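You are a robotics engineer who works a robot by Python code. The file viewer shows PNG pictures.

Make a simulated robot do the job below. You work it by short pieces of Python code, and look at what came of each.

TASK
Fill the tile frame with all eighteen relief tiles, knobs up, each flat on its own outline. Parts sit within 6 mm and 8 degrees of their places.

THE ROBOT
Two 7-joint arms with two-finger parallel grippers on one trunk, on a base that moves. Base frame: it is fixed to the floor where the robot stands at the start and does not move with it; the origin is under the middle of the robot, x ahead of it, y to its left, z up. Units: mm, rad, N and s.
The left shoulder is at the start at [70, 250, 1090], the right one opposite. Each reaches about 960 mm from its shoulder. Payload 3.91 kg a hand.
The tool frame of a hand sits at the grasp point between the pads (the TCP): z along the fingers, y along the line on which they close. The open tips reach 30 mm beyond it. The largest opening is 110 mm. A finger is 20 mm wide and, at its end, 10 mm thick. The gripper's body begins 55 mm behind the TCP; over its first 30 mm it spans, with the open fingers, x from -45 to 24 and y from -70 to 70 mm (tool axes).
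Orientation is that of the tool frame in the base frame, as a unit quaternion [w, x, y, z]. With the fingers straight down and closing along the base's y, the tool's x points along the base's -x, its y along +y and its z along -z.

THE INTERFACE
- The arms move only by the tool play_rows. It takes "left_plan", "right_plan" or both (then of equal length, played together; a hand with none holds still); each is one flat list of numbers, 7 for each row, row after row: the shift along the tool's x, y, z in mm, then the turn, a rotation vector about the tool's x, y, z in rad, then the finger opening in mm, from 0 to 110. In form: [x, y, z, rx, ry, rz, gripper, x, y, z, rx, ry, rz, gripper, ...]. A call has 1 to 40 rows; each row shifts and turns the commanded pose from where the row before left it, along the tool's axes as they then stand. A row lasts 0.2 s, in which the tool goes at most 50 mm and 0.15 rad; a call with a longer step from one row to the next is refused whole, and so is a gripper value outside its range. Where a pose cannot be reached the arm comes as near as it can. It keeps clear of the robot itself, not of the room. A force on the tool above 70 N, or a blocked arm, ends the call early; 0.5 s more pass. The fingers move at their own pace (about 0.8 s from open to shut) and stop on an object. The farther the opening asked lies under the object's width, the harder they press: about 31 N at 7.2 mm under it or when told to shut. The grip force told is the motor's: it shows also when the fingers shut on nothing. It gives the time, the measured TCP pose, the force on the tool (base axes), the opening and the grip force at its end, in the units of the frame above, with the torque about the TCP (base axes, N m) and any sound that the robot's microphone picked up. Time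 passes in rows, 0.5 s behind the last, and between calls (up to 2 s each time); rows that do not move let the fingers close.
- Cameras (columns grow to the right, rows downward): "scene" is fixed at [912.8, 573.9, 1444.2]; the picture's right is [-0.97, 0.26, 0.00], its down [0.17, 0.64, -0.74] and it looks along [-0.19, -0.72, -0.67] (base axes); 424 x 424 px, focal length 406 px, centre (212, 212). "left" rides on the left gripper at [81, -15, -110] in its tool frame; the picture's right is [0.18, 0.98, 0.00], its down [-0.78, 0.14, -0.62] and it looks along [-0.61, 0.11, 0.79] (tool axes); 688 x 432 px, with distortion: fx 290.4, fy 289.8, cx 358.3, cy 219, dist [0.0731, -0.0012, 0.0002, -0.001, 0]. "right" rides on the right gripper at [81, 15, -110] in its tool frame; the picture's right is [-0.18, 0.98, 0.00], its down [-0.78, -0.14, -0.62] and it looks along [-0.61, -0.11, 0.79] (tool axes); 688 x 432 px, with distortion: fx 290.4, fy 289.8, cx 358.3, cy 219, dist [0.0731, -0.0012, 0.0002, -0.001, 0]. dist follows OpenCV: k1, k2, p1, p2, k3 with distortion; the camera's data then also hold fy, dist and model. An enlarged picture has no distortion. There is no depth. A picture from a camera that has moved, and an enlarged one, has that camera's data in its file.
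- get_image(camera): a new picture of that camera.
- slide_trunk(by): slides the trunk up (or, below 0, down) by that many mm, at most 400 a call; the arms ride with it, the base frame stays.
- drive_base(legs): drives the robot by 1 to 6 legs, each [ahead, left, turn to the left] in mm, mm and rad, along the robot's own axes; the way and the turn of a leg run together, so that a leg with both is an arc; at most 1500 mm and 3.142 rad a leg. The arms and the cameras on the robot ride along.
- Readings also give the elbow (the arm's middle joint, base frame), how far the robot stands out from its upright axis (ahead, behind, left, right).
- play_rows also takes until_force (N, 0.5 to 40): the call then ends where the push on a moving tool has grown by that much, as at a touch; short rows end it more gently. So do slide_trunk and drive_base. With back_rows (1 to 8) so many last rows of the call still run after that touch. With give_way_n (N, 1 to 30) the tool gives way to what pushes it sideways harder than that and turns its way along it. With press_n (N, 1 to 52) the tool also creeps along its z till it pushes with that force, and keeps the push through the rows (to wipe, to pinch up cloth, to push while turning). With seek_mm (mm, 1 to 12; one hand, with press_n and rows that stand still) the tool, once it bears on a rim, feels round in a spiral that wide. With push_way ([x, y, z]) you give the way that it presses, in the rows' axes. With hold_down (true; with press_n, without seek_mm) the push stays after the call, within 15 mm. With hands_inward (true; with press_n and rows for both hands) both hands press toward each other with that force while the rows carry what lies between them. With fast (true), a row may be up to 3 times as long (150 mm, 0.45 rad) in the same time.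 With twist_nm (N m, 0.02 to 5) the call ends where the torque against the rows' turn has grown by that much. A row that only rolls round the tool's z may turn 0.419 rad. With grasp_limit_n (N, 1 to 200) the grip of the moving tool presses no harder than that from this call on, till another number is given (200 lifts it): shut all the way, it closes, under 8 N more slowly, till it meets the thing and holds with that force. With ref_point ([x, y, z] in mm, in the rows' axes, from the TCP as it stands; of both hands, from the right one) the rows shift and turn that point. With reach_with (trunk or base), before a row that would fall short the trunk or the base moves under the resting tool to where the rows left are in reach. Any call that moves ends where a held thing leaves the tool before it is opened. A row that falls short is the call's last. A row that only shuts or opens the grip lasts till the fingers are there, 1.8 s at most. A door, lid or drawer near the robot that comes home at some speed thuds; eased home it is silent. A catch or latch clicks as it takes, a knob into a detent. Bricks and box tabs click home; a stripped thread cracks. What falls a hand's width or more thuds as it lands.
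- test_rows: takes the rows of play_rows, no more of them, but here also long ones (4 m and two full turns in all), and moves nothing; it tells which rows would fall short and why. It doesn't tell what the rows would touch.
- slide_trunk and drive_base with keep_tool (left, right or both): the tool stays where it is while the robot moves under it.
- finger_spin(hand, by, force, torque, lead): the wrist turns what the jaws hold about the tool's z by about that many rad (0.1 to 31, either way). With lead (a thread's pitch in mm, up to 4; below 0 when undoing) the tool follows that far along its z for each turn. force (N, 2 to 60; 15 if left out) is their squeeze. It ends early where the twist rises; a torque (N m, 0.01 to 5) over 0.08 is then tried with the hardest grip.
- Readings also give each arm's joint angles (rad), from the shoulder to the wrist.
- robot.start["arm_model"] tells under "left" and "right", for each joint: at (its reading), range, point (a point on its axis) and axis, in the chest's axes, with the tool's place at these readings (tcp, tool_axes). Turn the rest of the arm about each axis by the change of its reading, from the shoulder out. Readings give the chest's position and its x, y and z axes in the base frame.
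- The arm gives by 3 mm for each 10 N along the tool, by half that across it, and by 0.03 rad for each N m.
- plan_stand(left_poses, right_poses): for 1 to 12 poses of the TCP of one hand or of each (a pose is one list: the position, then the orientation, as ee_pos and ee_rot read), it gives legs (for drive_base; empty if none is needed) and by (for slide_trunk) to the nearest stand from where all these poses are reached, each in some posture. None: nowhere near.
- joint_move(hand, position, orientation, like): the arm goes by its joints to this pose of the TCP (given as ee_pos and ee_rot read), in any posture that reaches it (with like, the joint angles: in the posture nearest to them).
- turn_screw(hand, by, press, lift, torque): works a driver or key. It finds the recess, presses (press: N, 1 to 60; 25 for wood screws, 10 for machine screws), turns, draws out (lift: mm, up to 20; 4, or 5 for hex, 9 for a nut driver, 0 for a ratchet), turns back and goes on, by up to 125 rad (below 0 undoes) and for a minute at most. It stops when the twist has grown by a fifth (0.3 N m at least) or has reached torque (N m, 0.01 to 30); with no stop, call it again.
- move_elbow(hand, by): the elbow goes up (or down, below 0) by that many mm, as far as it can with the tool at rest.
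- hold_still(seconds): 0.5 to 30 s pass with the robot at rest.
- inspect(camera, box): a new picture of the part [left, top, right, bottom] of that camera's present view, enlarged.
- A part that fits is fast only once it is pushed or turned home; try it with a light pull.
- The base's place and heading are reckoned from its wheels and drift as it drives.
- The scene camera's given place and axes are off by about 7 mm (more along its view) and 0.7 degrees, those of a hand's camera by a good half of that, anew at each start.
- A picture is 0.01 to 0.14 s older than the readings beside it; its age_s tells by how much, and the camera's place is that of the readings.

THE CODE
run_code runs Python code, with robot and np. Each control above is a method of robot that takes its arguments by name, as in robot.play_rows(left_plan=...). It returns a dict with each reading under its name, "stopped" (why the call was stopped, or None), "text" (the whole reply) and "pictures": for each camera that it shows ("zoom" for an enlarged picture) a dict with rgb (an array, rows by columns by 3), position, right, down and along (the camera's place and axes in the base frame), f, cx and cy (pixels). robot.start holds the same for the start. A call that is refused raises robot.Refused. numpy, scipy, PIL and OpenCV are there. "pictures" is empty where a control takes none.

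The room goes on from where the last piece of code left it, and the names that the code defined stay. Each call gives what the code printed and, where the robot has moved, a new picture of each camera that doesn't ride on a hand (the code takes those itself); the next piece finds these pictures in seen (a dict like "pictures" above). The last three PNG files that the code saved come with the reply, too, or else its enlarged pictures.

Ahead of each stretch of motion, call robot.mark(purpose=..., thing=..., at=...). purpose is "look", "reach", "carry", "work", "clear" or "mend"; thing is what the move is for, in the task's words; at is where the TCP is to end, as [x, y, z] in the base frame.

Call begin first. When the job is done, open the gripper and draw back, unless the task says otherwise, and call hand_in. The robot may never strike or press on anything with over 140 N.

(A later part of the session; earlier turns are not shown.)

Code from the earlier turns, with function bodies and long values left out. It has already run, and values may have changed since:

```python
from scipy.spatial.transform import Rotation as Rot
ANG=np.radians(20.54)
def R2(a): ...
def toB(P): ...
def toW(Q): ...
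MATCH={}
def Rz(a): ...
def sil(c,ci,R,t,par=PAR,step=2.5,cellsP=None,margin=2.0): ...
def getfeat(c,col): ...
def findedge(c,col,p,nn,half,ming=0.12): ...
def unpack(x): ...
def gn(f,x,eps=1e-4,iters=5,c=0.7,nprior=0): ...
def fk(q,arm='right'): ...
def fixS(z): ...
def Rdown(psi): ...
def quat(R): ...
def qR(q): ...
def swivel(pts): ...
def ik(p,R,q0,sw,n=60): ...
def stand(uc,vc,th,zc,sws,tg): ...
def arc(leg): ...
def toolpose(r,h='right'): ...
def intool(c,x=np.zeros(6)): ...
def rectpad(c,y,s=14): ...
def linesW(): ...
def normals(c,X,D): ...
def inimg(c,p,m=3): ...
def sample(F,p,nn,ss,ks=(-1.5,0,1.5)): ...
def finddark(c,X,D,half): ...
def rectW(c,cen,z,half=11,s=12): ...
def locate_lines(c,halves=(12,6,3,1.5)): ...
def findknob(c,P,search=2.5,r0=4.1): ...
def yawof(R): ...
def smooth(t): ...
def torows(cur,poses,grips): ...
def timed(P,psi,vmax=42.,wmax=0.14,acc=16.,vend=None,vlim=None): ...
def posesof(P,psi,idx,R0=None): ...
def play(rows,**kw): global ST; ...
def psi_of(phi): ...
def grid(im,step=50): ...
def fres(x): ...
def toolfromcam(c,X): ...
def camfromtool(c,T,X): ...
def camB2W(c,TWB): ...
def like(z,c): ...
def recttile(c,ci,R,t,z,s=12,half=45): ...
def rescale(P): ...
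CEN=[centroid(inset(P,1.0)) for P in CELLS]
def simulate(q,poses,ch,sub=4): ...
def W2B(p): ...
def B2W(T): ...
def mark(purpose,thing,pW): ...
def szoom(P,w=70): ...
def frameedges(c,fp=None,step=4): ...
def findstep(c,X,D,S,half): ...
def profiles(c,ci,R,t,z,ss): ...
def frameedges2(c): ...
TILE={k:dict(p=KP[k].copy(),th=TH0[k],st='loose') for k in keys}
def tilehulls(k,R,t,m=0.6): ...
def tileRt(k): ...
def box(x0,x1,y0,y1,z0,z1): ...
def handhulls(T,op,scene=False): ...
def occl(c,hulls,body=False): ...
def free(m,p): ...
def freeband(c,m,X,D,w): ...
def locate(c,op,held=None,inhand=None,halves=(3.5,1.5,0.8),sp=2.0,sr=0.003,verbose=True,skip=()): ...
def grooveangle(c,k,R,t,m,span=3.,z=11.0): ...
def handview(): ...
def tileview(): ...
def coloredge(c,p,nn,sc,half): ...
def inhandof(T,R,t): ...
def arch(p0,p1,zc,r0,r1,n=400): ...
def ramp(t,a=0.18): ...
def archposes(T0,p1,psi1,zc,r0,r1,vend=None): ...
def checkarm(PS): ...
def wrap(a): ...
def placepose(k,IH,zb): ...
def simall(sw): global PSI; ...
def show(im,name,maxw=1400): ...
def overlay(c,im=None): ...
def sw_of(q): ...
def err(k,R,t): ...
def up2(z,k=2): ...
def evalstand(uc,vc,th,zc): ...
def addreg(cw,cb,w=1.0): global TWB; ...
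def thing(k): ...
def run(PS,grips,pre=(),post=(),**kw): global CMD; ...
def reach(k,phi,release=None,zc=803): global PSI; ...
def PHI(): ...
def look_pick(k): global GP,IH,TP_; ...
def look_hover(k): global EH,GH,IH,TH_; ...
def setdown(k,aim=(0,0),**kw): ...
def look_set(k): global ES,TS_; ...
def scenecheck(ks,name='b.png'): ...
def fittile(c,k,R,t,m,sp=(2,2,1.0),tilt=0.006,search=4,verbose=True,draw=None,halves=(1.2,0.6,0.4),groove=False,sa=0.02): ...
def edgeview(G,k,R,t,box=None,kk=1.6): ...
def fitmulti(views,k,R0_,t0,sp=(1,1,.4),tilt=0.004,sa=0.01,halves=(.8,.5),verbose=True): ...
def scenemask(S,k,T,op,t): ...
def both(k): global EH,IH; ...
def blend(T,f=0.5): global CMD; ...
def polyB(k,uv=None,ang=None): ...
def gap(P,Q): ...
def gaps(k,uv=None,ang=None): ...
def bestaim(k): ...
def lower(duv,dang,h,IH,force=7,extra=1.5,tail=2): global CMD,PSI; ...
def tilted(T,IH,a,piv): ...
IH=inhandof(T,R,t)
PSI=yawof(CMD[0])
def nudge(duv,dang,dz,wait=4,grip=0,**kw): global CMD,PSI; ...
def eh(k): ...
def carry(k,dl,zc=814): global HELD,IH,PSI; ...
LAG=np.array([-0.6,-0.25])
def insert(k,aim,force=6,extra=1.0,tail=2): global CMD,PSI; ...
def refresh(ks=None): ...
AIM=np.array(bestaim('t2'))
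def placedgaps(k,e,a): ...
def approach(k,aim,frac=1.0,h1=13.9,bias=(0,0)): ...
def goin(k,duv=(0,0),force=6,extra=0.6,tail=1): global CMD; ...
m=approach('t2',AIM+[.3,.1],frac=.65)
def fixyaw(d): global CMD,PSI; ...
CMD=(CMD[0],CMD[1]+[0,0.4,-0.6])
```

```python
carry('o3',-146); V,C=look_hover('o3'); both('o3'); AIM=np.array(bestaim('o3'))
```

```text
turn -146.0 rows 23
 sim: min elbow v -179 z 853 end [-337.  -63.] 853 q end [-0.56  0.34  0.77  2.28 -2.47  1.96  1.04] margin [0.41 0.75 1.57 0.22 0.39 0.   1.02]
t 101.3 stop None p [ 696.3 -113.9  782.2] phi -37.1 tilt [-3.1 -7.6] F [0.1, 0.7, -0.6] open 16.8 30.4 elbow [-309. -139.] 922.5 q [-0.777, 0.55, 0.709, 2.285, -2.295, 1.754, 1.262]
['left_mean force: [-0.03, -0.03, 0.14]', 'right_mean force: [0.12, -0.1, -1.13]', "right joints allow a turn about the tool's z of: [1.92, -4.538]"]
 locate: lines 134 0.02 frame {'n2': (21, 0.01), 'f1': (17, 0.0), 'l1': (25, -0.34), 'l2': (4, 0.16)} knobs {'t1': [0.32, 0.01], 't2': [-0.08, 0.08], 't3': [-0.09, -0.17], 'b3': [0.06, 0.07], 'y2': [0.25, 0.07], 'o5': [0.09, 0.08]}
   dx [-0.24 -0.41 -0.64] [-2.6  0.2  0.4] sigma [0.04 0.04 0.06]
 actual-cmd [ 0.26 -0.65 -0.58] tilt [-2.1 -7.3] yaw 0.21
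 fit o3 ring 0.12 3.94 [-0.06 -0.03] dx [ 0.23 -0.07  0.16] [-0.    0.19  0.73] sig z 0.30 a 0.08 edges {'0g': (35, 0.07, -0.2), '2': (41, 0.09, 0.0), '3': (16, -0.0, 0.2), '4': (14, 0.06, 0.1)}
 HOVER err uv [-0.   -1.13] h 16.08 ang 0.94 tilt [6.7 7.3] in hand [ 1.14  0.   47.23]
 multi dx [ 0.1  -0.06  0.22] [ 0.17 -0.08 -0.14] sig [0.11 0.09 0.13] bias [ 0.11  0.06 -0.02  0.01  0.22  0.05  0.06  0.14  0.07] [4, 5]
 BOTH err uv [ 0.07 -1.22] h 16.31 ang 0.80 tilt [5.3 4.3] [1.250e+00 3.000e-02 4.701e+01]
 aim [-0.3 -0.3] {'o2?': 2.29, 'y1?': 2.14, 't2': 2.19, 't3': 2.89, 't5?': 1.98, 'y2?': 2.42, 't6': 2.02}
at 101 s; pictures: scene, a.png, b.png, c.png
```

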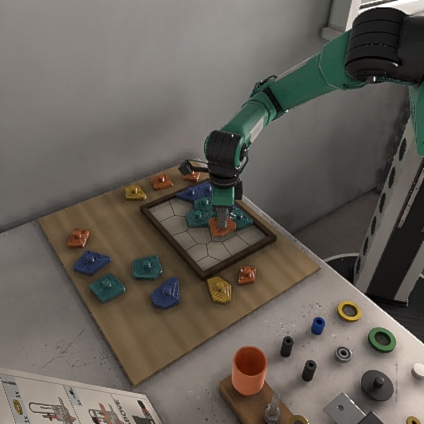

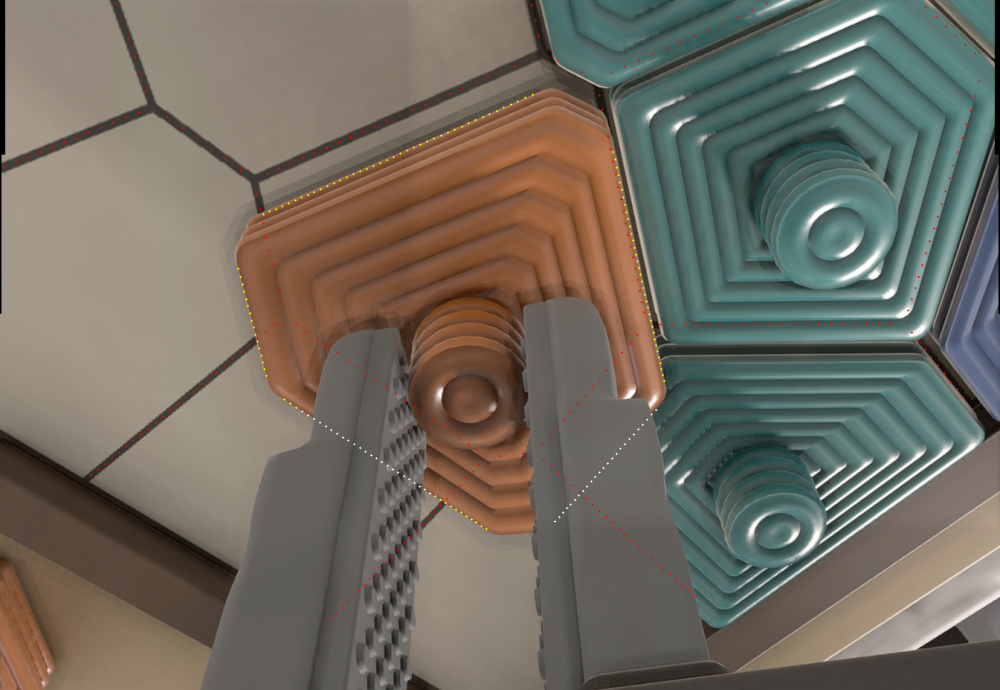

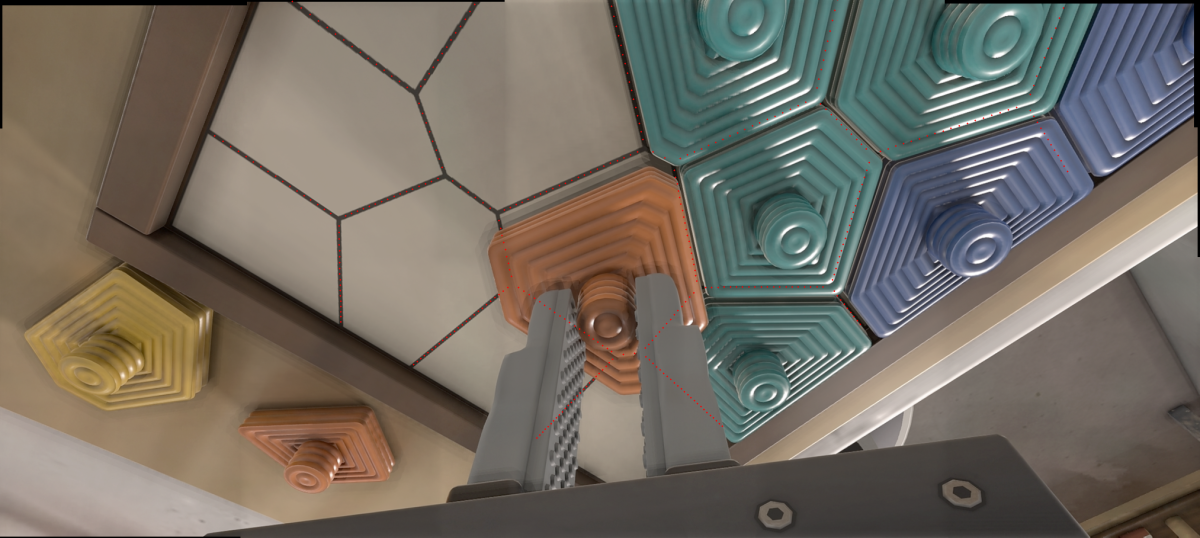

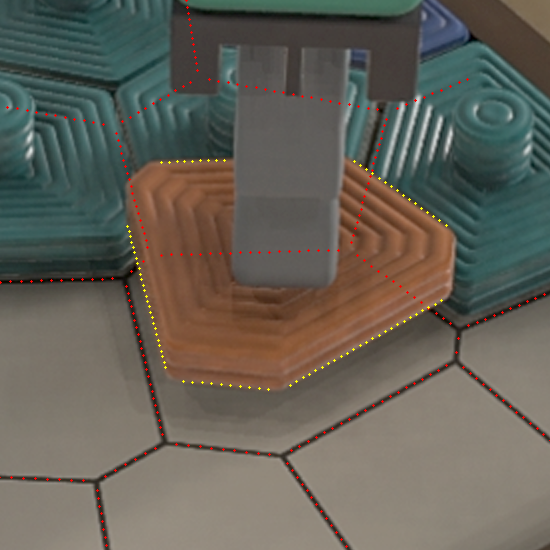

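```python
m=approach('o3',AIM+[.4,.3])
if m>1.0: goin('o3')
```

```text
t 101.8 stop None p [ 697.2 -112.4  780.5] phi -37.7 tilt [-4.8 -5.3] F [0.7, 0.0, -0.9] open 16.8 31.0 elbow [-310. -138.] 920.1 q [-0.77, 0.55, 0.7, 2.279, -2.3, 1.754, 1.271]
["right joints allow a turn about the tool's z of: [1.92, -4.538]"]
 commanded [0.03 1.22] -2.41 -0.64
 locate: lines 133 0.02 frame {'n2': (19, 0.0), 'f1': (17, 0.0), 'l1': (22, -0.34), 'l2': (4, 0.11)} knobs {'t2': [-0.07, 0.08], 't3': [-0.09, -0.14], 'b3': [0.07, 0.06], 'y2': [0.26, 0.07], 'o5': [0.09, 0.02]}
   dx [ 1.01 -0.35 -1.41] [0.3 0.5 0.5] sigma [0.03 0.05 0.06]
 actual-cmd [ 0.72 -0.47 -0.4 ] tilt [-3.9 -8.1] yaw 0.36
 fit o3 ring 0.12 3.93 [-0.04  0.04] dx [ 0.17 -0.04  0.06] [-0.08 -0.18 -0.33] sig z 0.30 a 0.07 edges {'0g': (35, 0.12, 0.1), '2': (41, 0.06, 0.0), '3': (16, -0.04, -0.2), '4': (13, 0.02, -0.1)}
 HOVER err uv [ 0.65 -0.1 ] h 14.14 ang -0.02 tilt [4.  6.5] in hand [1.420e+00 2.000e-02 4.694e+01]
 multi dx [ 0.11 -0.18  0.34] [-0.14 -0.05  0.06] sig [0.11 0.09 0.13] bias [-0.    0.05 -0.03  0.04  0.17 -0.    0.03  0.1   0.15] [4, 5]
 BOTH err uv [ 0.68 -0.3 ] h 14.48 ang 0.04 tilt [3.  8.9] [ 1.58  0.16 46.6 ]
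 gaps {'o2?': 2.31, 'y1?': 1.24, 't2': 2.74, 't3': 3.87, 't5?': 2.71, 'y2?': 1.74, 't6': 1.72} with lag {'t2': 2.36, 't3': 3.44, 't6': 1.68}
t 103.9 stop stopped in row 7 (right hand): the force on the tool changed by as much as was asked; the commanded pose now lies on the row's line, as far along as the tool got p [ 695.6 -113.1  765.8] phi -37.6 tilt [-0.6 -4. ] F [-0.7, 0.4, -0.3] open 16.8 31.0 elbow [-313. -136.] 916.7 q [-0.771, 0.538, 0.672, 2.258, -2.327, 1.719, 1.258]
["right joints allow a turn about the tool's z of: [2.094, -4.538]", "stopped in row 7 (right hand): the force on the tool changed by as much as was asked; the commanded pose now lies on the row's line, as far along as the tool got"]
 locate: lines 116 0.02 frame {'n2': (10, 0.05), 'f1': (16, -0.0), 'l1': (13, -0.35), 'l2': (4, 0.12)} knobs {'t2': [-0.06, 0.08], 't3': [-0.04, -0.13], 'b3': [0.11, 0.1], 'y2': [0.33, 0.1]}
   dx [ 0.36  1.13 -0.99] [-3.2  0.3  1.2] sigma [0.04 0.05 0.06]
 rigid err uv [0.22 0.76] h 0.36 ang 0.04 tilt [-0.2  6.7]
 fit o3 ring 0.12 3.94 [-0.01  0.06] dx [0.05 0.13 0.  ] [-0.03 -0.02  0.  ] sig z 0.03 a 0.06 edges {'0g': (35, 0.11, -0.1), '2': (41, 0.05, 0.0), '3': (16, -0.05, -0.1), '4': (13, 0.03, -0.0)}
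 SET err uv [0.2  1.01] h 0.00 ang 0.05 tilt [-0.3  0.5]
 gaps {'o2?': 0.97, 'y1?': 2.25, 't2': 3.6, 't3': 3.56, 't5?': 1.46, 'y2?': 1.11, 't6': 3.13} E [-0.23  0.26  0.57]
at 104 s; pictures: scene, b.png, c.png, a.png
```

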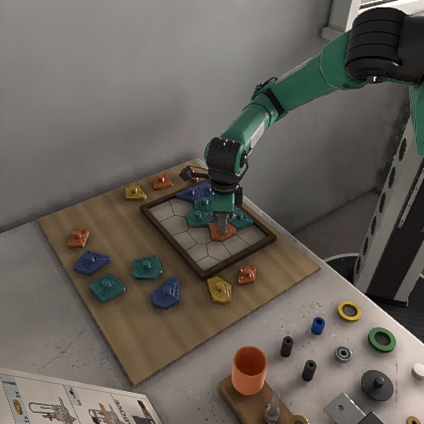

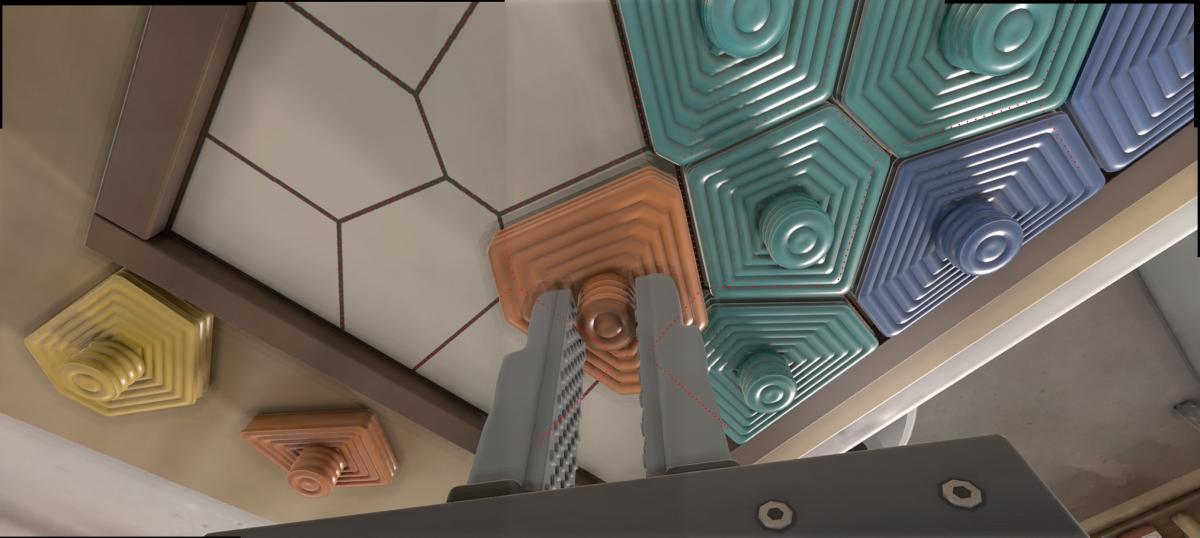

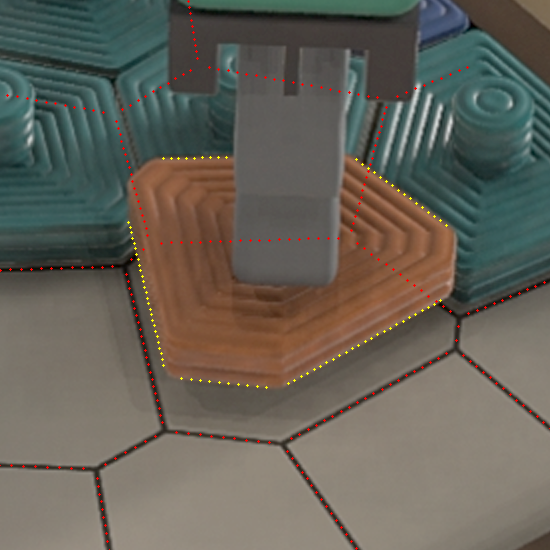

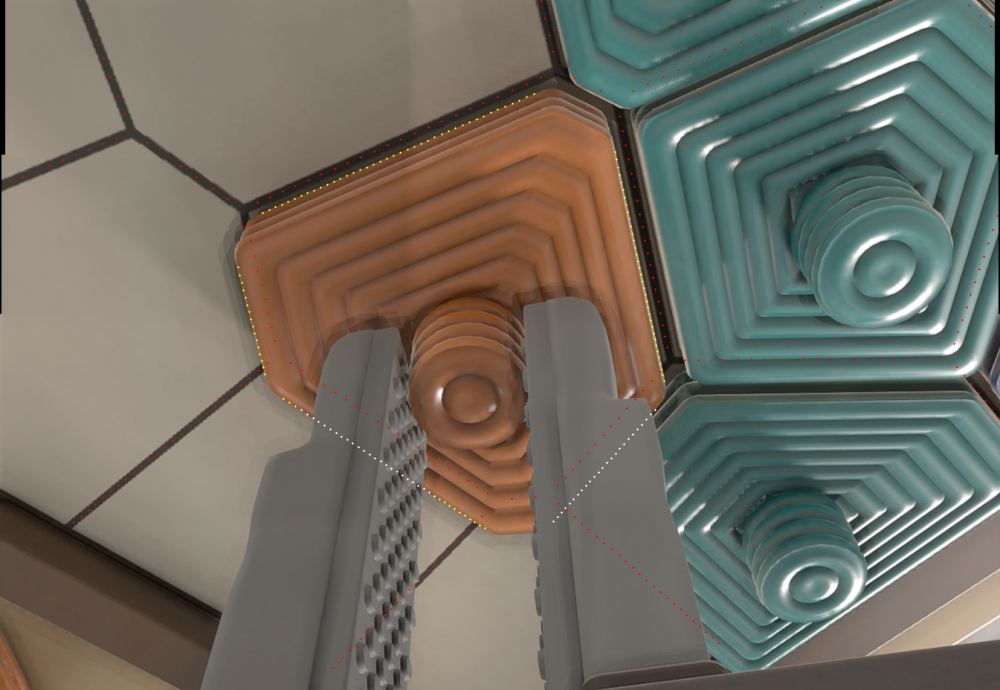

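```python
def slide(k,target):
    e=toB(TILE[k]['p'])-CEN[MATCH[k]]; TILE[k]['st']='held'; nudge(np.array(target)-e,0,0,wait=1,until_force=8); look_set(k); print(' gaps',gaps(k),'E',(TS_[1]-CMD[1]).round(2))
slide('o3',(-0.8,-0.9))
```

```text
t 104.6 stop None p [ 694.7 -114.2  766.7] phi -37.7 tilt [ 1.4 -4.3] F [-0.1, 0.7, 0.2] open 16.8 30.5 elbow [-313. -136.] 916.1 q [-0.777, 0.534, 0.675, 2.26, -2.327, 1.717, 1.255]
["right joints allow a turn about the tool's z of: [2.094, -4.538]"]
 commanded [-1.   -1.92] 0 0.0
 locate: lines 119 0.02 frame {'n2': (12, 0.07), 'f1': (17, 0.05), 'l1': (23, -0.3), 'l2': (5, 0.25)} knobs {'t2': [0.0, 0.07], 'b3': [0.14, 0.07], 'y2': [0.3, 0.11]}
   dx [-0.26  0.31 -0.18] [-2.6 -1.1 -0. ] sigma [0.04 0.05 0.06]
 rigid err uv [-0.51 -0.93] h 0.36 ang 0.04 tilt [0.8 5.7]
 fit o3 ring 0.12 3.94 [-0.01  0.04] dx [0.06 0.12 0.  ] [-0.03 -0.01 -0.  ] sig z 0.03 a 0.06 edges {'0g': (35, 0.12, -0.1), '2': (41, 0.05, 0.0), '3': (16, -0.04, 0.2), '4': (13, 0.04, -0.0)}
 SET err uv [-0.54 -0.7 ] h 0.00 ang 0.03 tilt [-0.1  0.4]
 gaps {'o2?': 2.66, 'y1?': 2.17, 't2': 1.76, 't3': 2.62, 't5?': 2.06, 'y2?': 2.85, 't6': 1.72} E [-0.02  0.51  0.57]
at 105 s; pictures: scene, a.png
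```

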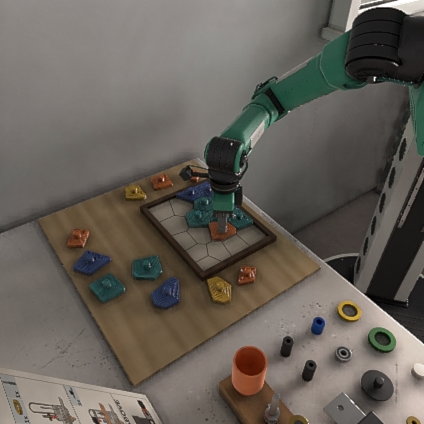

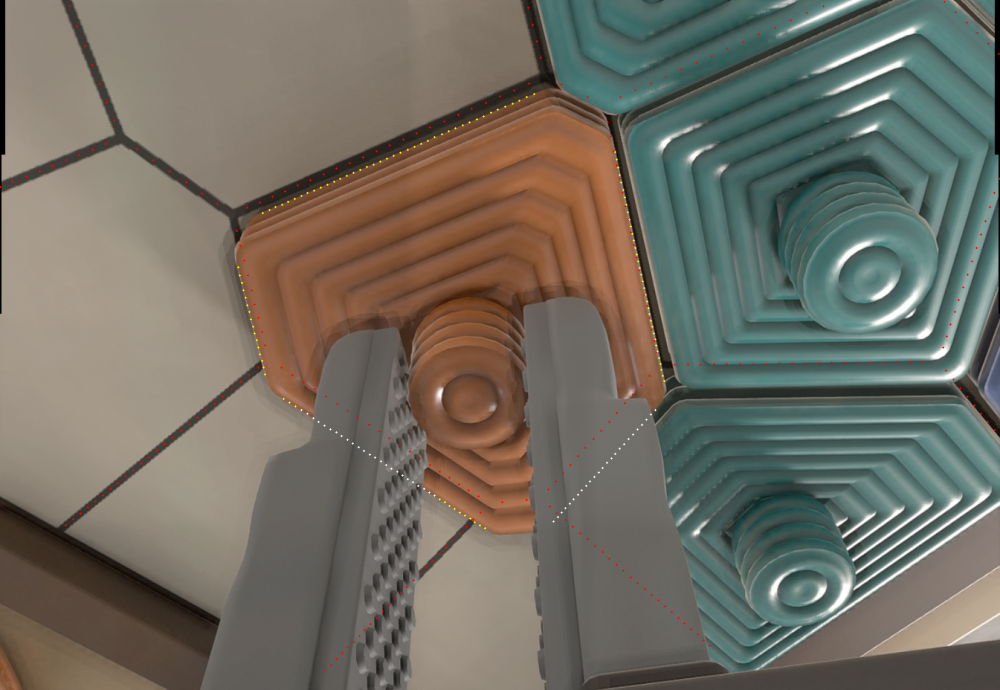

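```python
def fixtilt(tx,ty):
    global CMD
    CMD=(Rot.from_rotvec([ty,-tx,0]).as_matrix()@CMD[0],CMD[1])
fixtilt(-0.001,-0.004); fixyaw(0.2); GZ=44.2
reach('t5',-50,release='o3'); V,C=look_pick('t5'); refresh()
```

```text
t 105.1 stop None p [ 695.1 -113.9  766.2] phi -37.7 tilt [-0.9 -5.9] F [-0.1, 0.2, 0.5] open 33.7 0.0 elbow [-313. -139.] 917.8 q [-0.777, 0.534, 0.675, 2.258, -2.328, 1.716, 1.255]
['left_mean force: [-0.07, -0.01, -0.12]', 'right_mean force: [-0.27, 0.04, 0.29]', "right joints allow a turn about the tool's z of: [2.094, -4.538]"]
 sim: min elbow v -142 z 921 end [-52. -58.] 944 q end [ 0.08  0.93  0.19  1.28 -2.26  1.63  1.2 ] margin [0.38 0.94 1.85 0.24 0.55 0.2  1.69]
t 108.6 stop None p [989.   -8.8 756.3] phi -49.1 tilt [ 0. -0.] F [0.2, -1.1, -0.6] open 33.7 0.0 elbow [-40. -79.] 967.6 q [0.03, 1.035, 0.101, 1.302, -2.121, 1.545, 1.267]
["right joints allow a turn about the tool's z of: [2.094, -4.363]"]
 locate: lines 22 0.02 frame {} knobs {'t5': [-0.02, 0.0]}
   dx [ 1.33 -0.92 -0.7 ] [-1.5 -1.6  0.5] sigma [0.28 0.2  0.46]
 actual-cmd [-0.61 -2.45  0.94] fk-cmd [-2.08 -1.35  1.81] tilt [-0.1 -1.8] yaw 0.18
 fit t5 ring 0.12 3.92 [-0.13 -0.03] dx [ 0.28 -0.03  0.18] [ 0.03  0.   -0.03] sig z 0.32 a 0.04 edges {'1': (22, -0.11, -0.0), '2': (49, 0.08, 0.0), '3g': (51, 0.26, -0.2), '4': (23, 0.06, -0.1)}
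 in hand [-0.44 -2.62 44.95]
 knobs moved {'o3': [-0.2, -0.25], 't1': [0.33, -0.16], 't2': [0.0, 0.01], 't3': [-0.02, -0.04], 'b3': [0.1, -0.16], 'b4': [0.12, -0.19], 'b5': [0.02, 0.03], 't6': [-0.06, 0.2]}
at 109 s; pictures: scene, a.png
```

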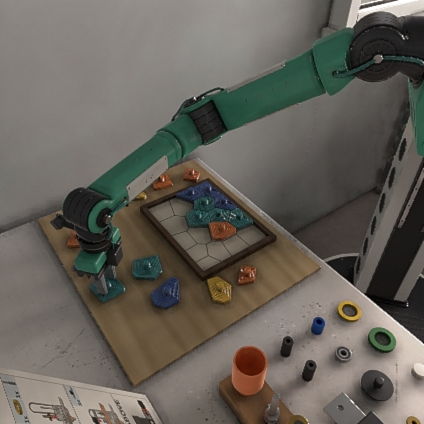

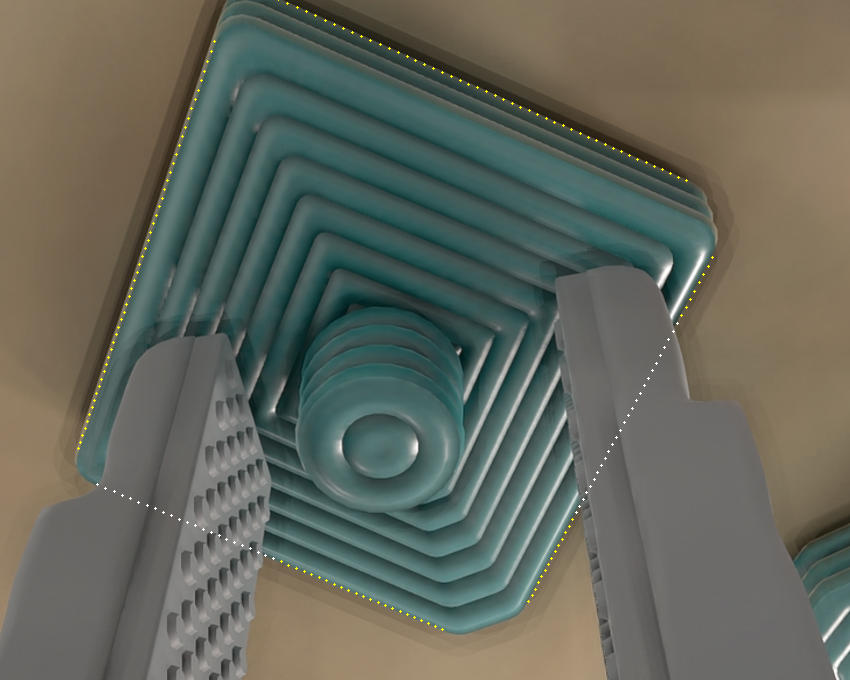

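```python
carry('t5',174,zc=810); V,C=look_hover('t5'); both('t5'); AIM=np.array(bestaim('t5'))
```

```text
turn 174.0 rows 26
 sim: min elbow v -210 z 976 end [-243. -209.] 1062 q end [-1.14  0.92  0.55  2.44 -2.26  1.37 -1.06] margin [0.   1.31 1.88 0.06 0.6  0.4  1.72]
t 115.8 stop None p [624.6 -85.6 779.5] phi 125.0 tilt [0.6 1.9] F [0.8, 0.7, -1.4] open 17.0 31.3 elbow [-294. -177.] 973.2 q [-0.937, 0.679, 0.531, 2.447, -2.328, 1.595, -1.257]
['left_mean force: [-0.26, 0.22, 0.32]', 'right_mean force: [0.03, 0.25, -0.66]', "right joints allow a turn about the tool's z of: [4.712, -1.92]"]
 locate: lines 87 0.02 frame {'n2': (27, -0.02), 'f1': (7, 0.04), 'l0': (5, 0.18)} knobs {'o5': [0.17, 0.08]}
   dx [-1.27  1.31 -1.04] [ 1.2 -1.1  1.6] sigma [0.08 0.14 0.18]
 actual-cmd [ 0.73  0.78 -0.67] tilt [2.  3.1] yaw 0.22
 fit t5 ring 0.12 3.86 [ 0.11 -0.01] dx [-0.43  0.26 -0.15] [-0.01  0.02  0.14] sig z 0.27 a 0.06 edges {'1': (18, -0.11, -0.1), '2': (49, 0.01, 0.0), '3g': (51, 0.11, -0.0), '4': (16, -0.06, 0.1)}
 HOVER err uv [0.78 0.97] h 15.68 ang 0.35 tilt [-1.4 -0.7] in hand [ 6.000e-02 -4.000e-02  4.511e+01]
 multi dx [ 0.16 -0.04 -0.31] [ 0.05 -0.17  0.02] sig [0.11 0.12 0.17] bias [-0.11  0.02  0.2   0.01 -0.03  0.28 -0.09 -0.02] [4, 4]
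 BOTH err uv [0.92 0.88] h 15.37 ang 0.37 tilt [-4.3 -1.6] [-9.000e-02  2.000e-02  4.542e+01]
 aim [-0.  -0.3] {'o2?': 2.02, 'o3': 1.77, 't3': 2.4, 'n': 1.6, 'l': 1.9}
at 116 s; pictures: scene, a.png, b.png, c.png
```

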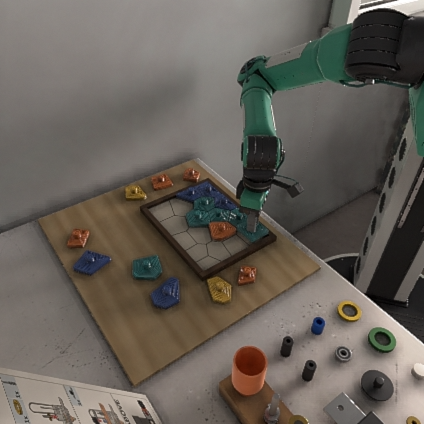

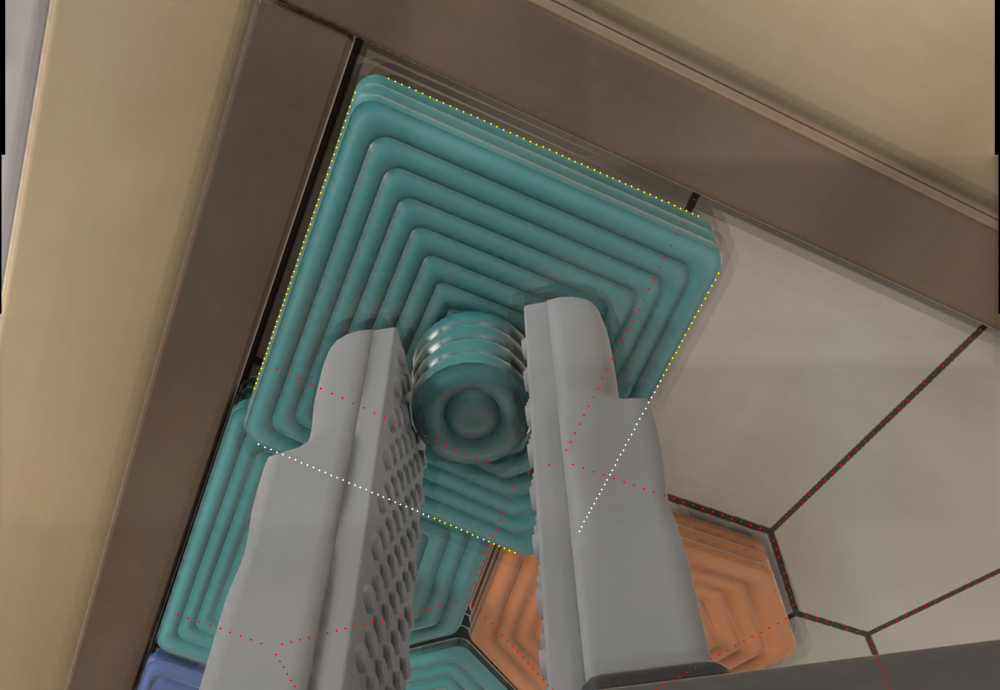

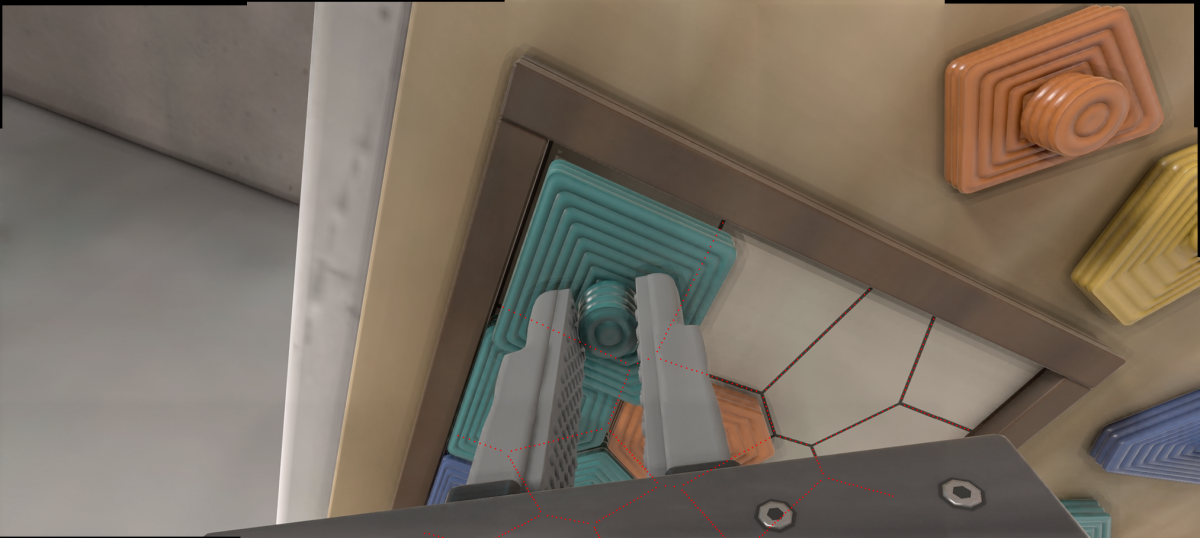

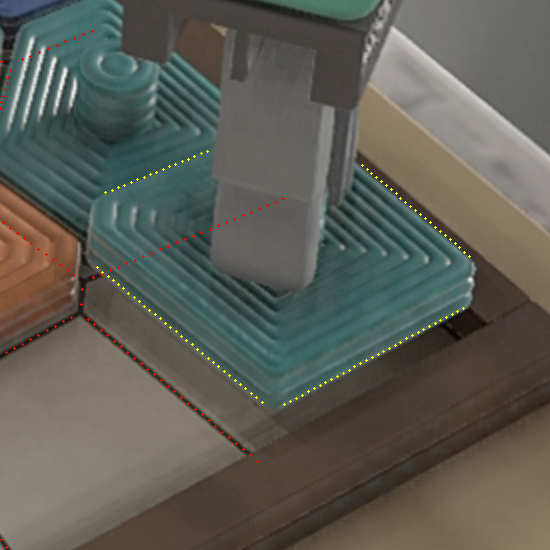

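```python
ESET=np.array([0.1,0.2])
def drift(): return 0.7*(R2(-ANG)@(ESET-(TH_[1]-CMD[1])[:2]))
def tiltof(): return np.hypot(*EH[0][:2,2])
def stage(k,aim,hs,fs,force=6,check=True):
    """descend through heights hs, steering toward aim by fractions fs"""
    global CMD,PSI
    e,a,h=eh(k); duv=np.array(aim)-e-drift(); da=-a*.8 if abs(a)>.004 else 0
    if np.linalg.norm(duv)<0.35: duv=duv*0
    t0=CMD[1]+CMD[0]@IH[1]; PS=[]
    for x,f in zip(hs,fs):
        R=Rz(da*f)@CMD[0]; PS.append((R,t0+np.r_[R2(ANG)@duv*f,min(x,h)-h]-R@IH[1]))
    PS+=[PS[-1]]; r=play(torows(CMD,PS,[0]*len(PS)),until_force=force); CMD=PS[-1]; PSI+=da*fs[-1]; print(' steered',(duv*fs[-1]).round(2),round(np.degrees(da),2))
    if check:
        look_hover(k); both(k); e,a,h=eh(k); print(' gaps',gaps(k,e,a),'drift',drift().round(2))
        return r['stopped'] is None and tiltof()<0.025
    look_set(k); print(' gaps',gaps(k),'E',(TS_[1]-CMD[1]).round(2)); return True
def mingap(k,walls,f=0.5):
    e,a,h=eh(k); out=[9]
    for ee in(e,e+drift()*f): out+=[g for j,g in placedgaps(k,ee,a).items() if walls or len(j)>1]
    return min(out)
def place(k,aim):
    if not stage(k,aim,[13.9],[1]): return 'stopped at entry'
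    if mingap(k,False)<0.9: return 'tight at entry'
    return enter(k,aim)
def enter(k,aim):
    h=eh(k)[2]
    if not stage(k,aim,[h-1.3,h-3,9.8],[0,.3,1]): return 'stopped between tiles'
    if mingap(k,True,.3)<0.5: return 'tight at wall'
    return finish(k,aim)
def finish(k,aim):
    h=eh(k)[2]; stage(k,aim,[h-1.5,h-4,2.2,-0.5],[.3,.7,1,1],check=False); return 'set'
print(place('t5',AIM))
```

```text
t 116.4 stop None p [624.3 -86.  779.3] phi 124.3 tilt [0. 0.] F [0.8, 0.2, -0.6] open 17.0 30.9 elbow [-296. -177.] 971.9 q [-0.935, 0.675, 0.531, 2.447, -2.328, 1.597, -1.25]
["right joints allow a turn about the tool's z of: [4.712, -1.92]"]
 steered [-0.36 -0.95] -0.3
 locate: lines 87 0.02 frame {'n2': (29, 0.03), 'f1': (7, 0.08), 'l0': (7, 0.21)} knobs {'o5': [0.14, 0.07]}
   dx [-1.38  0.26 -1.57] [0.6 0.2 2.4] sigma [0.08 0.14 0.18]
 actual-cmd [0.61 1.41 0.39] tilt [1.8 1.6] yaw 0.09
 fit t5 ring 0.12 3.88 [ 0.11 -0.03] dx [-0.01 -0.05  0.02] [-0.    0.08 -0.01] sig z 0.27 a 0.06 edges {'1': (18, -0.09, -0.1), '2': (49, 0.06, 0.0), '3g': (51, 0.17, -0.0), '4': (16, -0.02, -0.1)}
 HOVER err uv [0.6  0.45] h 14.99 ang -0.07 tilt [-2.7  0. ] in hand [-1.100e-01 -3.000e-02  4.539e+01]
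 multi dx [-0.    0.04 -0.01] [ 0.08 -0.11  0.01] sig [0.11 0.12 0.17] bias [-0.11  0.03  0.18  0.01 -0.08  0.2  -0.04] [4, 3]
 BOTH err uv [0.61 0.49] h 14.97 ang -0.05 tilt [-4.6 -1.3] [-9.000e-02  1.000e-02  4.541e+01]
 gaps {'o2?': 1.33, 'o3': 1.84, 't3': 3.22, 'n': 2.19, 'l': 1.08} drift [-0.63 -0.67]
t 117.4 stop None p [623.6 -87.1 773.8] phi 124.4 tilt [0.6 1.9] F [0.8, -0.1, -1.1] open 17.0 30.7 elbow [-294. -177.] 973.7 q [-0.937, 0.672, 0.515, 2.436, -2.34, 1.583, -1.255]
["right joints allow a turn about the tool's z of: [4.712, -1.92]"]
 steered [ 0. -0.] 0.0
 locate: lines 76 0.02 frame {'n2': (24, -0.03), 'f1': (5, 0.04), 'l0': (10, 0.19)} knobs {'o5': [0.1, 0.05]}
   dx [ 0.1  -0.23 -0.02] [-0.4 -0.7 -0. ] sigma [0.09 0.15 0.19]
 actual-cmd [-0.25  0.66 -0.54] tilt [1.4 0.7] yaw -0.03
 fit t5 ring 0.12 3.89 [ 0.11 -0.02] dx [ 0.   -0.01  0.04] [-0.    0.07  0.04] sig z 0.27 a 0.06 edges {'1': (18, -0.08, 0.0), '2': (49, 0.05, -0.0), '3g': (51, 0.2, -0.0), '4': (16, -0.0, 0.1)}
 HOVER err uv [-0.49  0.05] h 8.90 ang -0.14 tilt [-3.  -0.4] in hand [-0.1   0.   45.37]
 multi dx [ 0.06 -0.05 -0.19] [ 0.02  0.1  -0.06] sig [0.11 0.12 0.17] bias [-0.1   0.08  0.27  0.05  0.2   0.16  0.07  0.07] [4, 4]
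 BOTH err uv [-0.44 -0.02] h 8.71 ang -0.20 tilt [-1.3 -0.7] [-0.18 -0.   45.56]
 gaps {'o2?': 2.35, 'o3': 2.29, 't3': 2.55, 'n': 1.06, 'l': 1.52} drift [ 0.12 -0.39]
t 118.6 stop None p [622.3 -87.1 764.9] phi 124.7 tilt [3.1 3.2] F [2.0, 1.7, 1.1] open 17.0 31.2 elbow [-299. -177.] 972.3 q [-0.939, 0.667, 0.494, 2.423, -2.365, 1.562, -1.26]
["right joints allow a turn about the tool's z of: [4.887, -1.92]"]
 steered [0. 0.] 0.0
 locate: lines 55 0.02 frame {'n2': (22, 0.01), 'f1': (5, 0.04), 'l0': (17, 0.18)} knobs {'o5': [0.06, -0.01]}
   dx [0.04 0.05 0.27] [ 1.6 -1.4 -1. ] sigma [0.1  0.15 0.21]
 rigid err uv [-1.3  -0.45] h 0.18 ang -0.15 tilt [-4.9 -1.2]
 fit t5 ring 0.12 3.91 [-0.02  0.09] dx [-0.03 -0.11 -0.  ] [-0.02 -0.   -0.01] sig z 0.03 a 0.06 edges {'1': (18, 0.0, 0.0), '2': (49, -0.07, -0.3), '3g': (51, 0.25, 0.1), '4': (16, 0.04, -0.0)}
 SET err uv [-1.33 -0.63] h -0.00 ang -0.15 tilt [-0.1  0.3]
 gaps {'o2?': 3.29, 'o3': 2.54, 't3': 1.89, 'n': 0.2, 'l': 2.15} E [-1.07 -0.06  0.14]
set
at 119 s; pictures: scene, b.png, c.png, a.png
```

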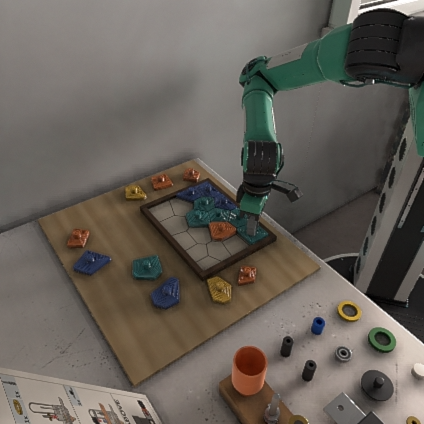

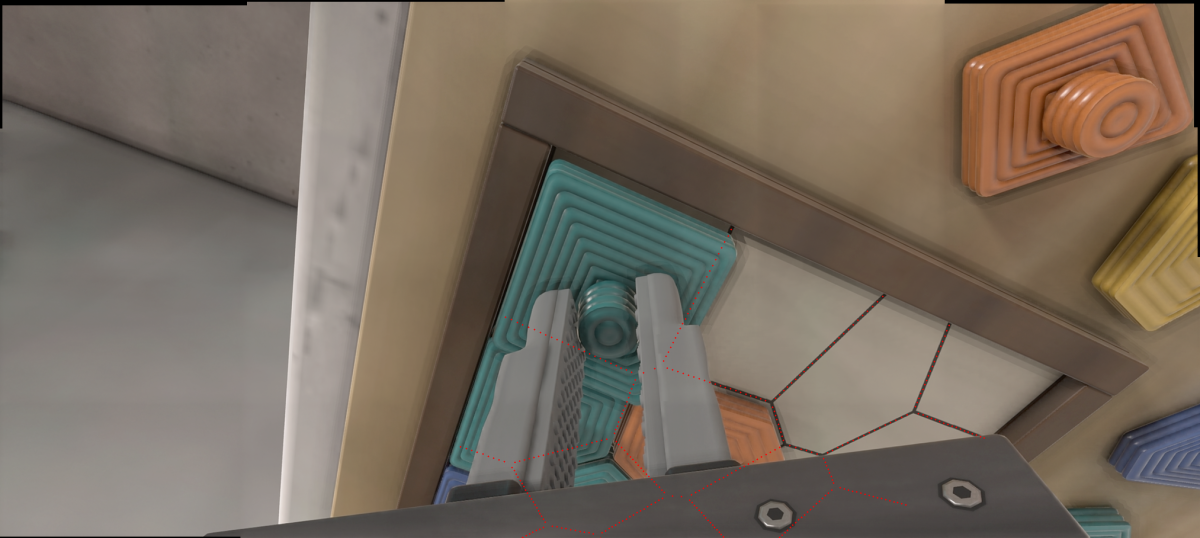

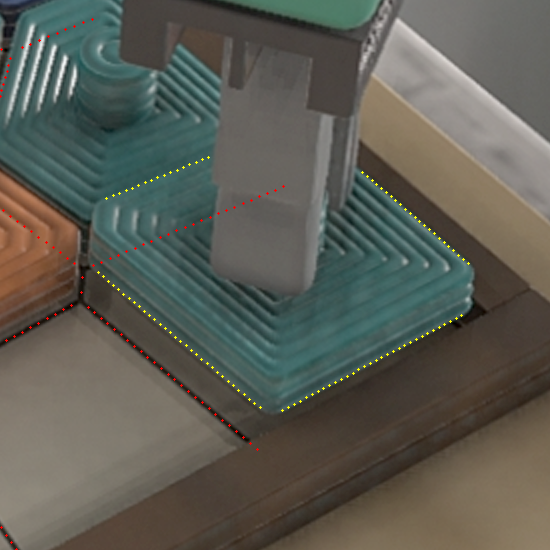

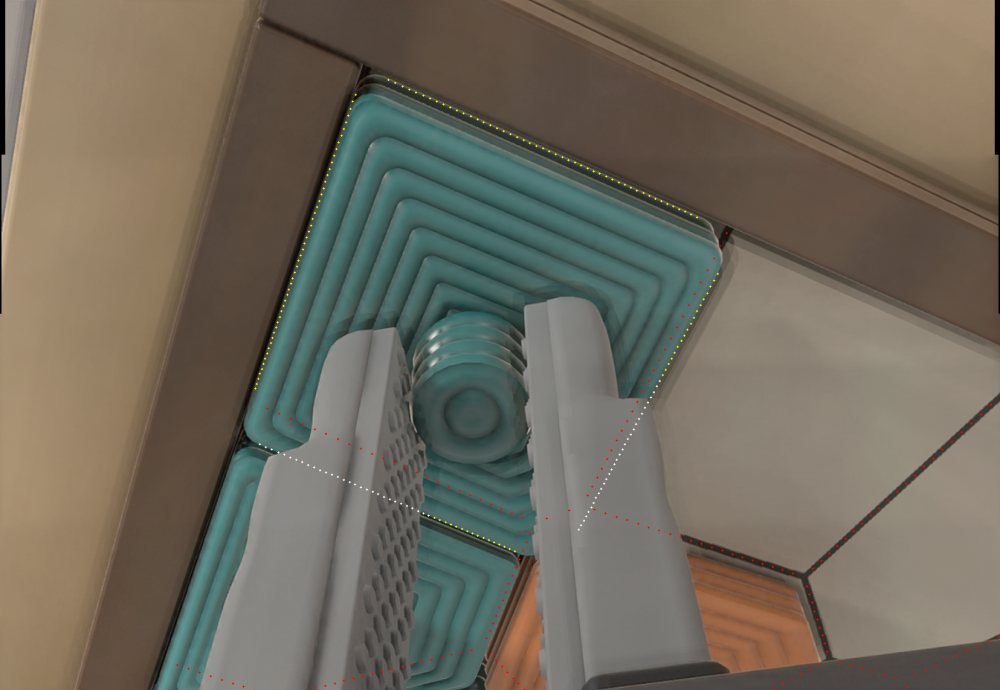

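```python
ESET=np.array([-0.2,0.1])
reach('y1',118,release='t5'); V,C=look_pick('y1'); refresh()
```

```text
t 119.3 stop None p [623.  -87.5 764.8] phi 124.7 tilt [0.6 1.9] F [-0.5, 0.0, -0.4] open 33.3 0.0 elbow [-297. -177.] 971.2 q [-0.937, 0.667, 0.492, 2.423, -2.363, 1.564, -1.258]
['left_mean force: [-0.06, 0.1, 0.04]', 'right_mean force: [0.46, 0.46, 0.11]', "right joints allow a turn about the tool's z of: [4.887, -1.92]"]
 sim: min elbow v -203 z 979 end [-266. -199.] 1021 q end [-1.    0.8   0.98  1.51 -1.95  1.4  -2.06] margin [0.07 1.05 1.5  0.07 0.52 0.4  0.94]
t 122.3 stop None p [ 895.5 -326.1  755.1] phi 118.8 tilt [0.7 1.9] F [-0.3, -1.1, -0.1] open 33.3 0.1 elbow [-259. -175.] 972.4 q [-0.846, 0.731, 1.021, 1.515, -2.084, 1.525, -2.119]
["right joints allow a turn about the tool's z of: [5.585, -0.873]"]
 locate: lines 0 0.00 frame {} knobs {'o2': [-0.0, -0.02], 'y1': [0.02, 0.04]}
   dx [-0.95 -1.02 -0.36] [-0.4  0.2 -1.3] sigma [0.1  0.22 0.28]
 actual-cmd [0.2  1.69 0.38] fk-cmd [1.25 2.81 0.72] tilt [ 1.7 -1. ] yaw 0.07
 fit y1 ring 0.12 3.90 [-0.21  0.14] dx [0.14 0.15 0.49] [-0.07 -0.07 -0.24] sig z 0.42 a 0.11 edges {'0g': (32, -0.03, -0.0), '2g': (31, 0.07, 0.3), '4': (9, 0.16, -0.0), '5': (25, 0.19, -0.0)}
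 in hand [-0.89 -1.21 44.09]
 knobs moved {'o3': [-0.0, -0.02], 't1': [-0.01, -0.03], 't2': [0.0, 0.03], 't3': [-0.03, 0.03], 't5': [-0.26, 0.01], 'b3': [0.05, -0.22], 'b4': [0.15, -0.25], 'b5': [0.0, 0.07], 't6': [-0.02, 0.1]}
at 122 s; pictures: scene, a.png
```

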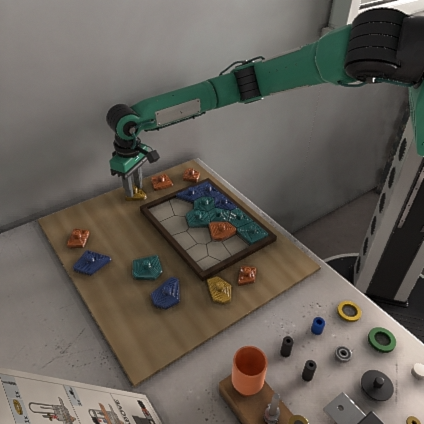

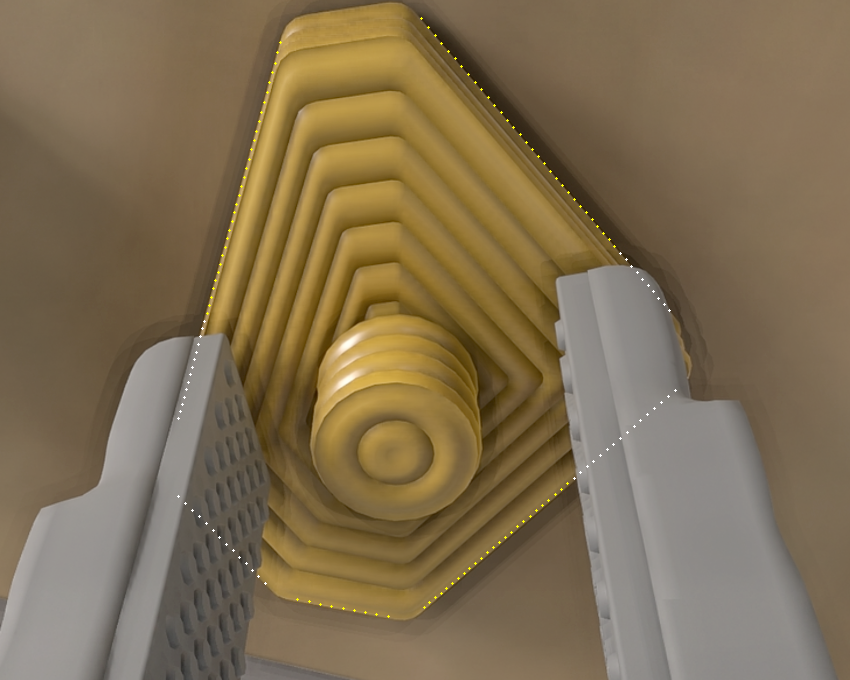

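```python
carry('y1',-181.5); V,C=look_hover('y1'); both('y1'); AIM=np.array(bestaim('y1')); print(drift())
```

```text
turn -181.2 rows 27
 sim: min elbow v -183 z 849 end [-296.  -62.] 849 q end [-0.48  0.42  0.8   2.13 -2.47  1.96  1.4 ] margin [0.28 0.82 1.46 0.36 0.4  0.   0.89]
t 128.8 stop None p [ 751.5 -117.3  777.8] phi -62.6 tilt [ 0. -0.] F [-0.6, -0.3, -1.0] open 16.7 31.3 elbow [-272. -144.] 924.5 q [-0.724, 0.632, 0.733, 2.138, -2.243, 1.73, 1.644]
['left_mean force: [0.01, 0.37, 0.18]', 'right_mean force: [0.1, 0.21, -0.72]', "right joints allow a turn about the tool's z of: [1.571, -4.887]"]
 locate: lines 69 0.02 frame {'n2': (7, 0.2), 'f1': (38, -0.0), 'l1': (3, -0.35)} knobs {'t1': [0.02, 0.11], 't2': [-0.04, 0.04], 't3': [-0.1, -0.06], 'b2': [0.55, 0.09], 'b3': [0.08, 0.01], 't6': [0.01, -0.03]}
   dx [ 0.23 -0.55 -0.26] [-2.2 -0.   1.1] sigma [0.06 0.04 0.07]
 actual-cmd [ 0.69  0.93 -1.  ] tilt [-3.1 -1.1] yaw -0.14
 fit y1 ring 0.11 3.90 [ 0.   -0.04] dx [-0.49  0.45  0.11] [0.01 0.03 0.13] sig z 0.32 a 0.09 edges {'0g': (42, 0.08, -0.0), '2g': (30, 0.01, -0.6), '4': (5, 0.08, 0.0), '5': (10, -0.01, 0.0)}
 HOVER err uv [0.53 1.23] h 15.62 ang -0.01 tilt [3.  0.7] in hand [-1.56  0.   43.97]
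 multi dx [-0.1  -0.03 -0.06] [-0.05 -0.03  0.01] sig [0.12 0.14 0.16] bias [ 0.04  0.08 -0.04 -0.18  0.01  0.02  0.11] [3, 4]
 BOTH err uv [0.43 1.23] h 15.55 ang 0.00 tilt [2.5 1.5] [-1.61  0.09 44.04]
 aim [-0.3  -0.15] {'o1?': 2.3, 'o3': 2.14, 'o4?': 2.29, 't4?': 1.99, 'y2?': 2.14, 't6': 2.14}
[-0.78899716 -0.32456467]
at 129 s; pictures: scene, a.png, b.png, c.png
```

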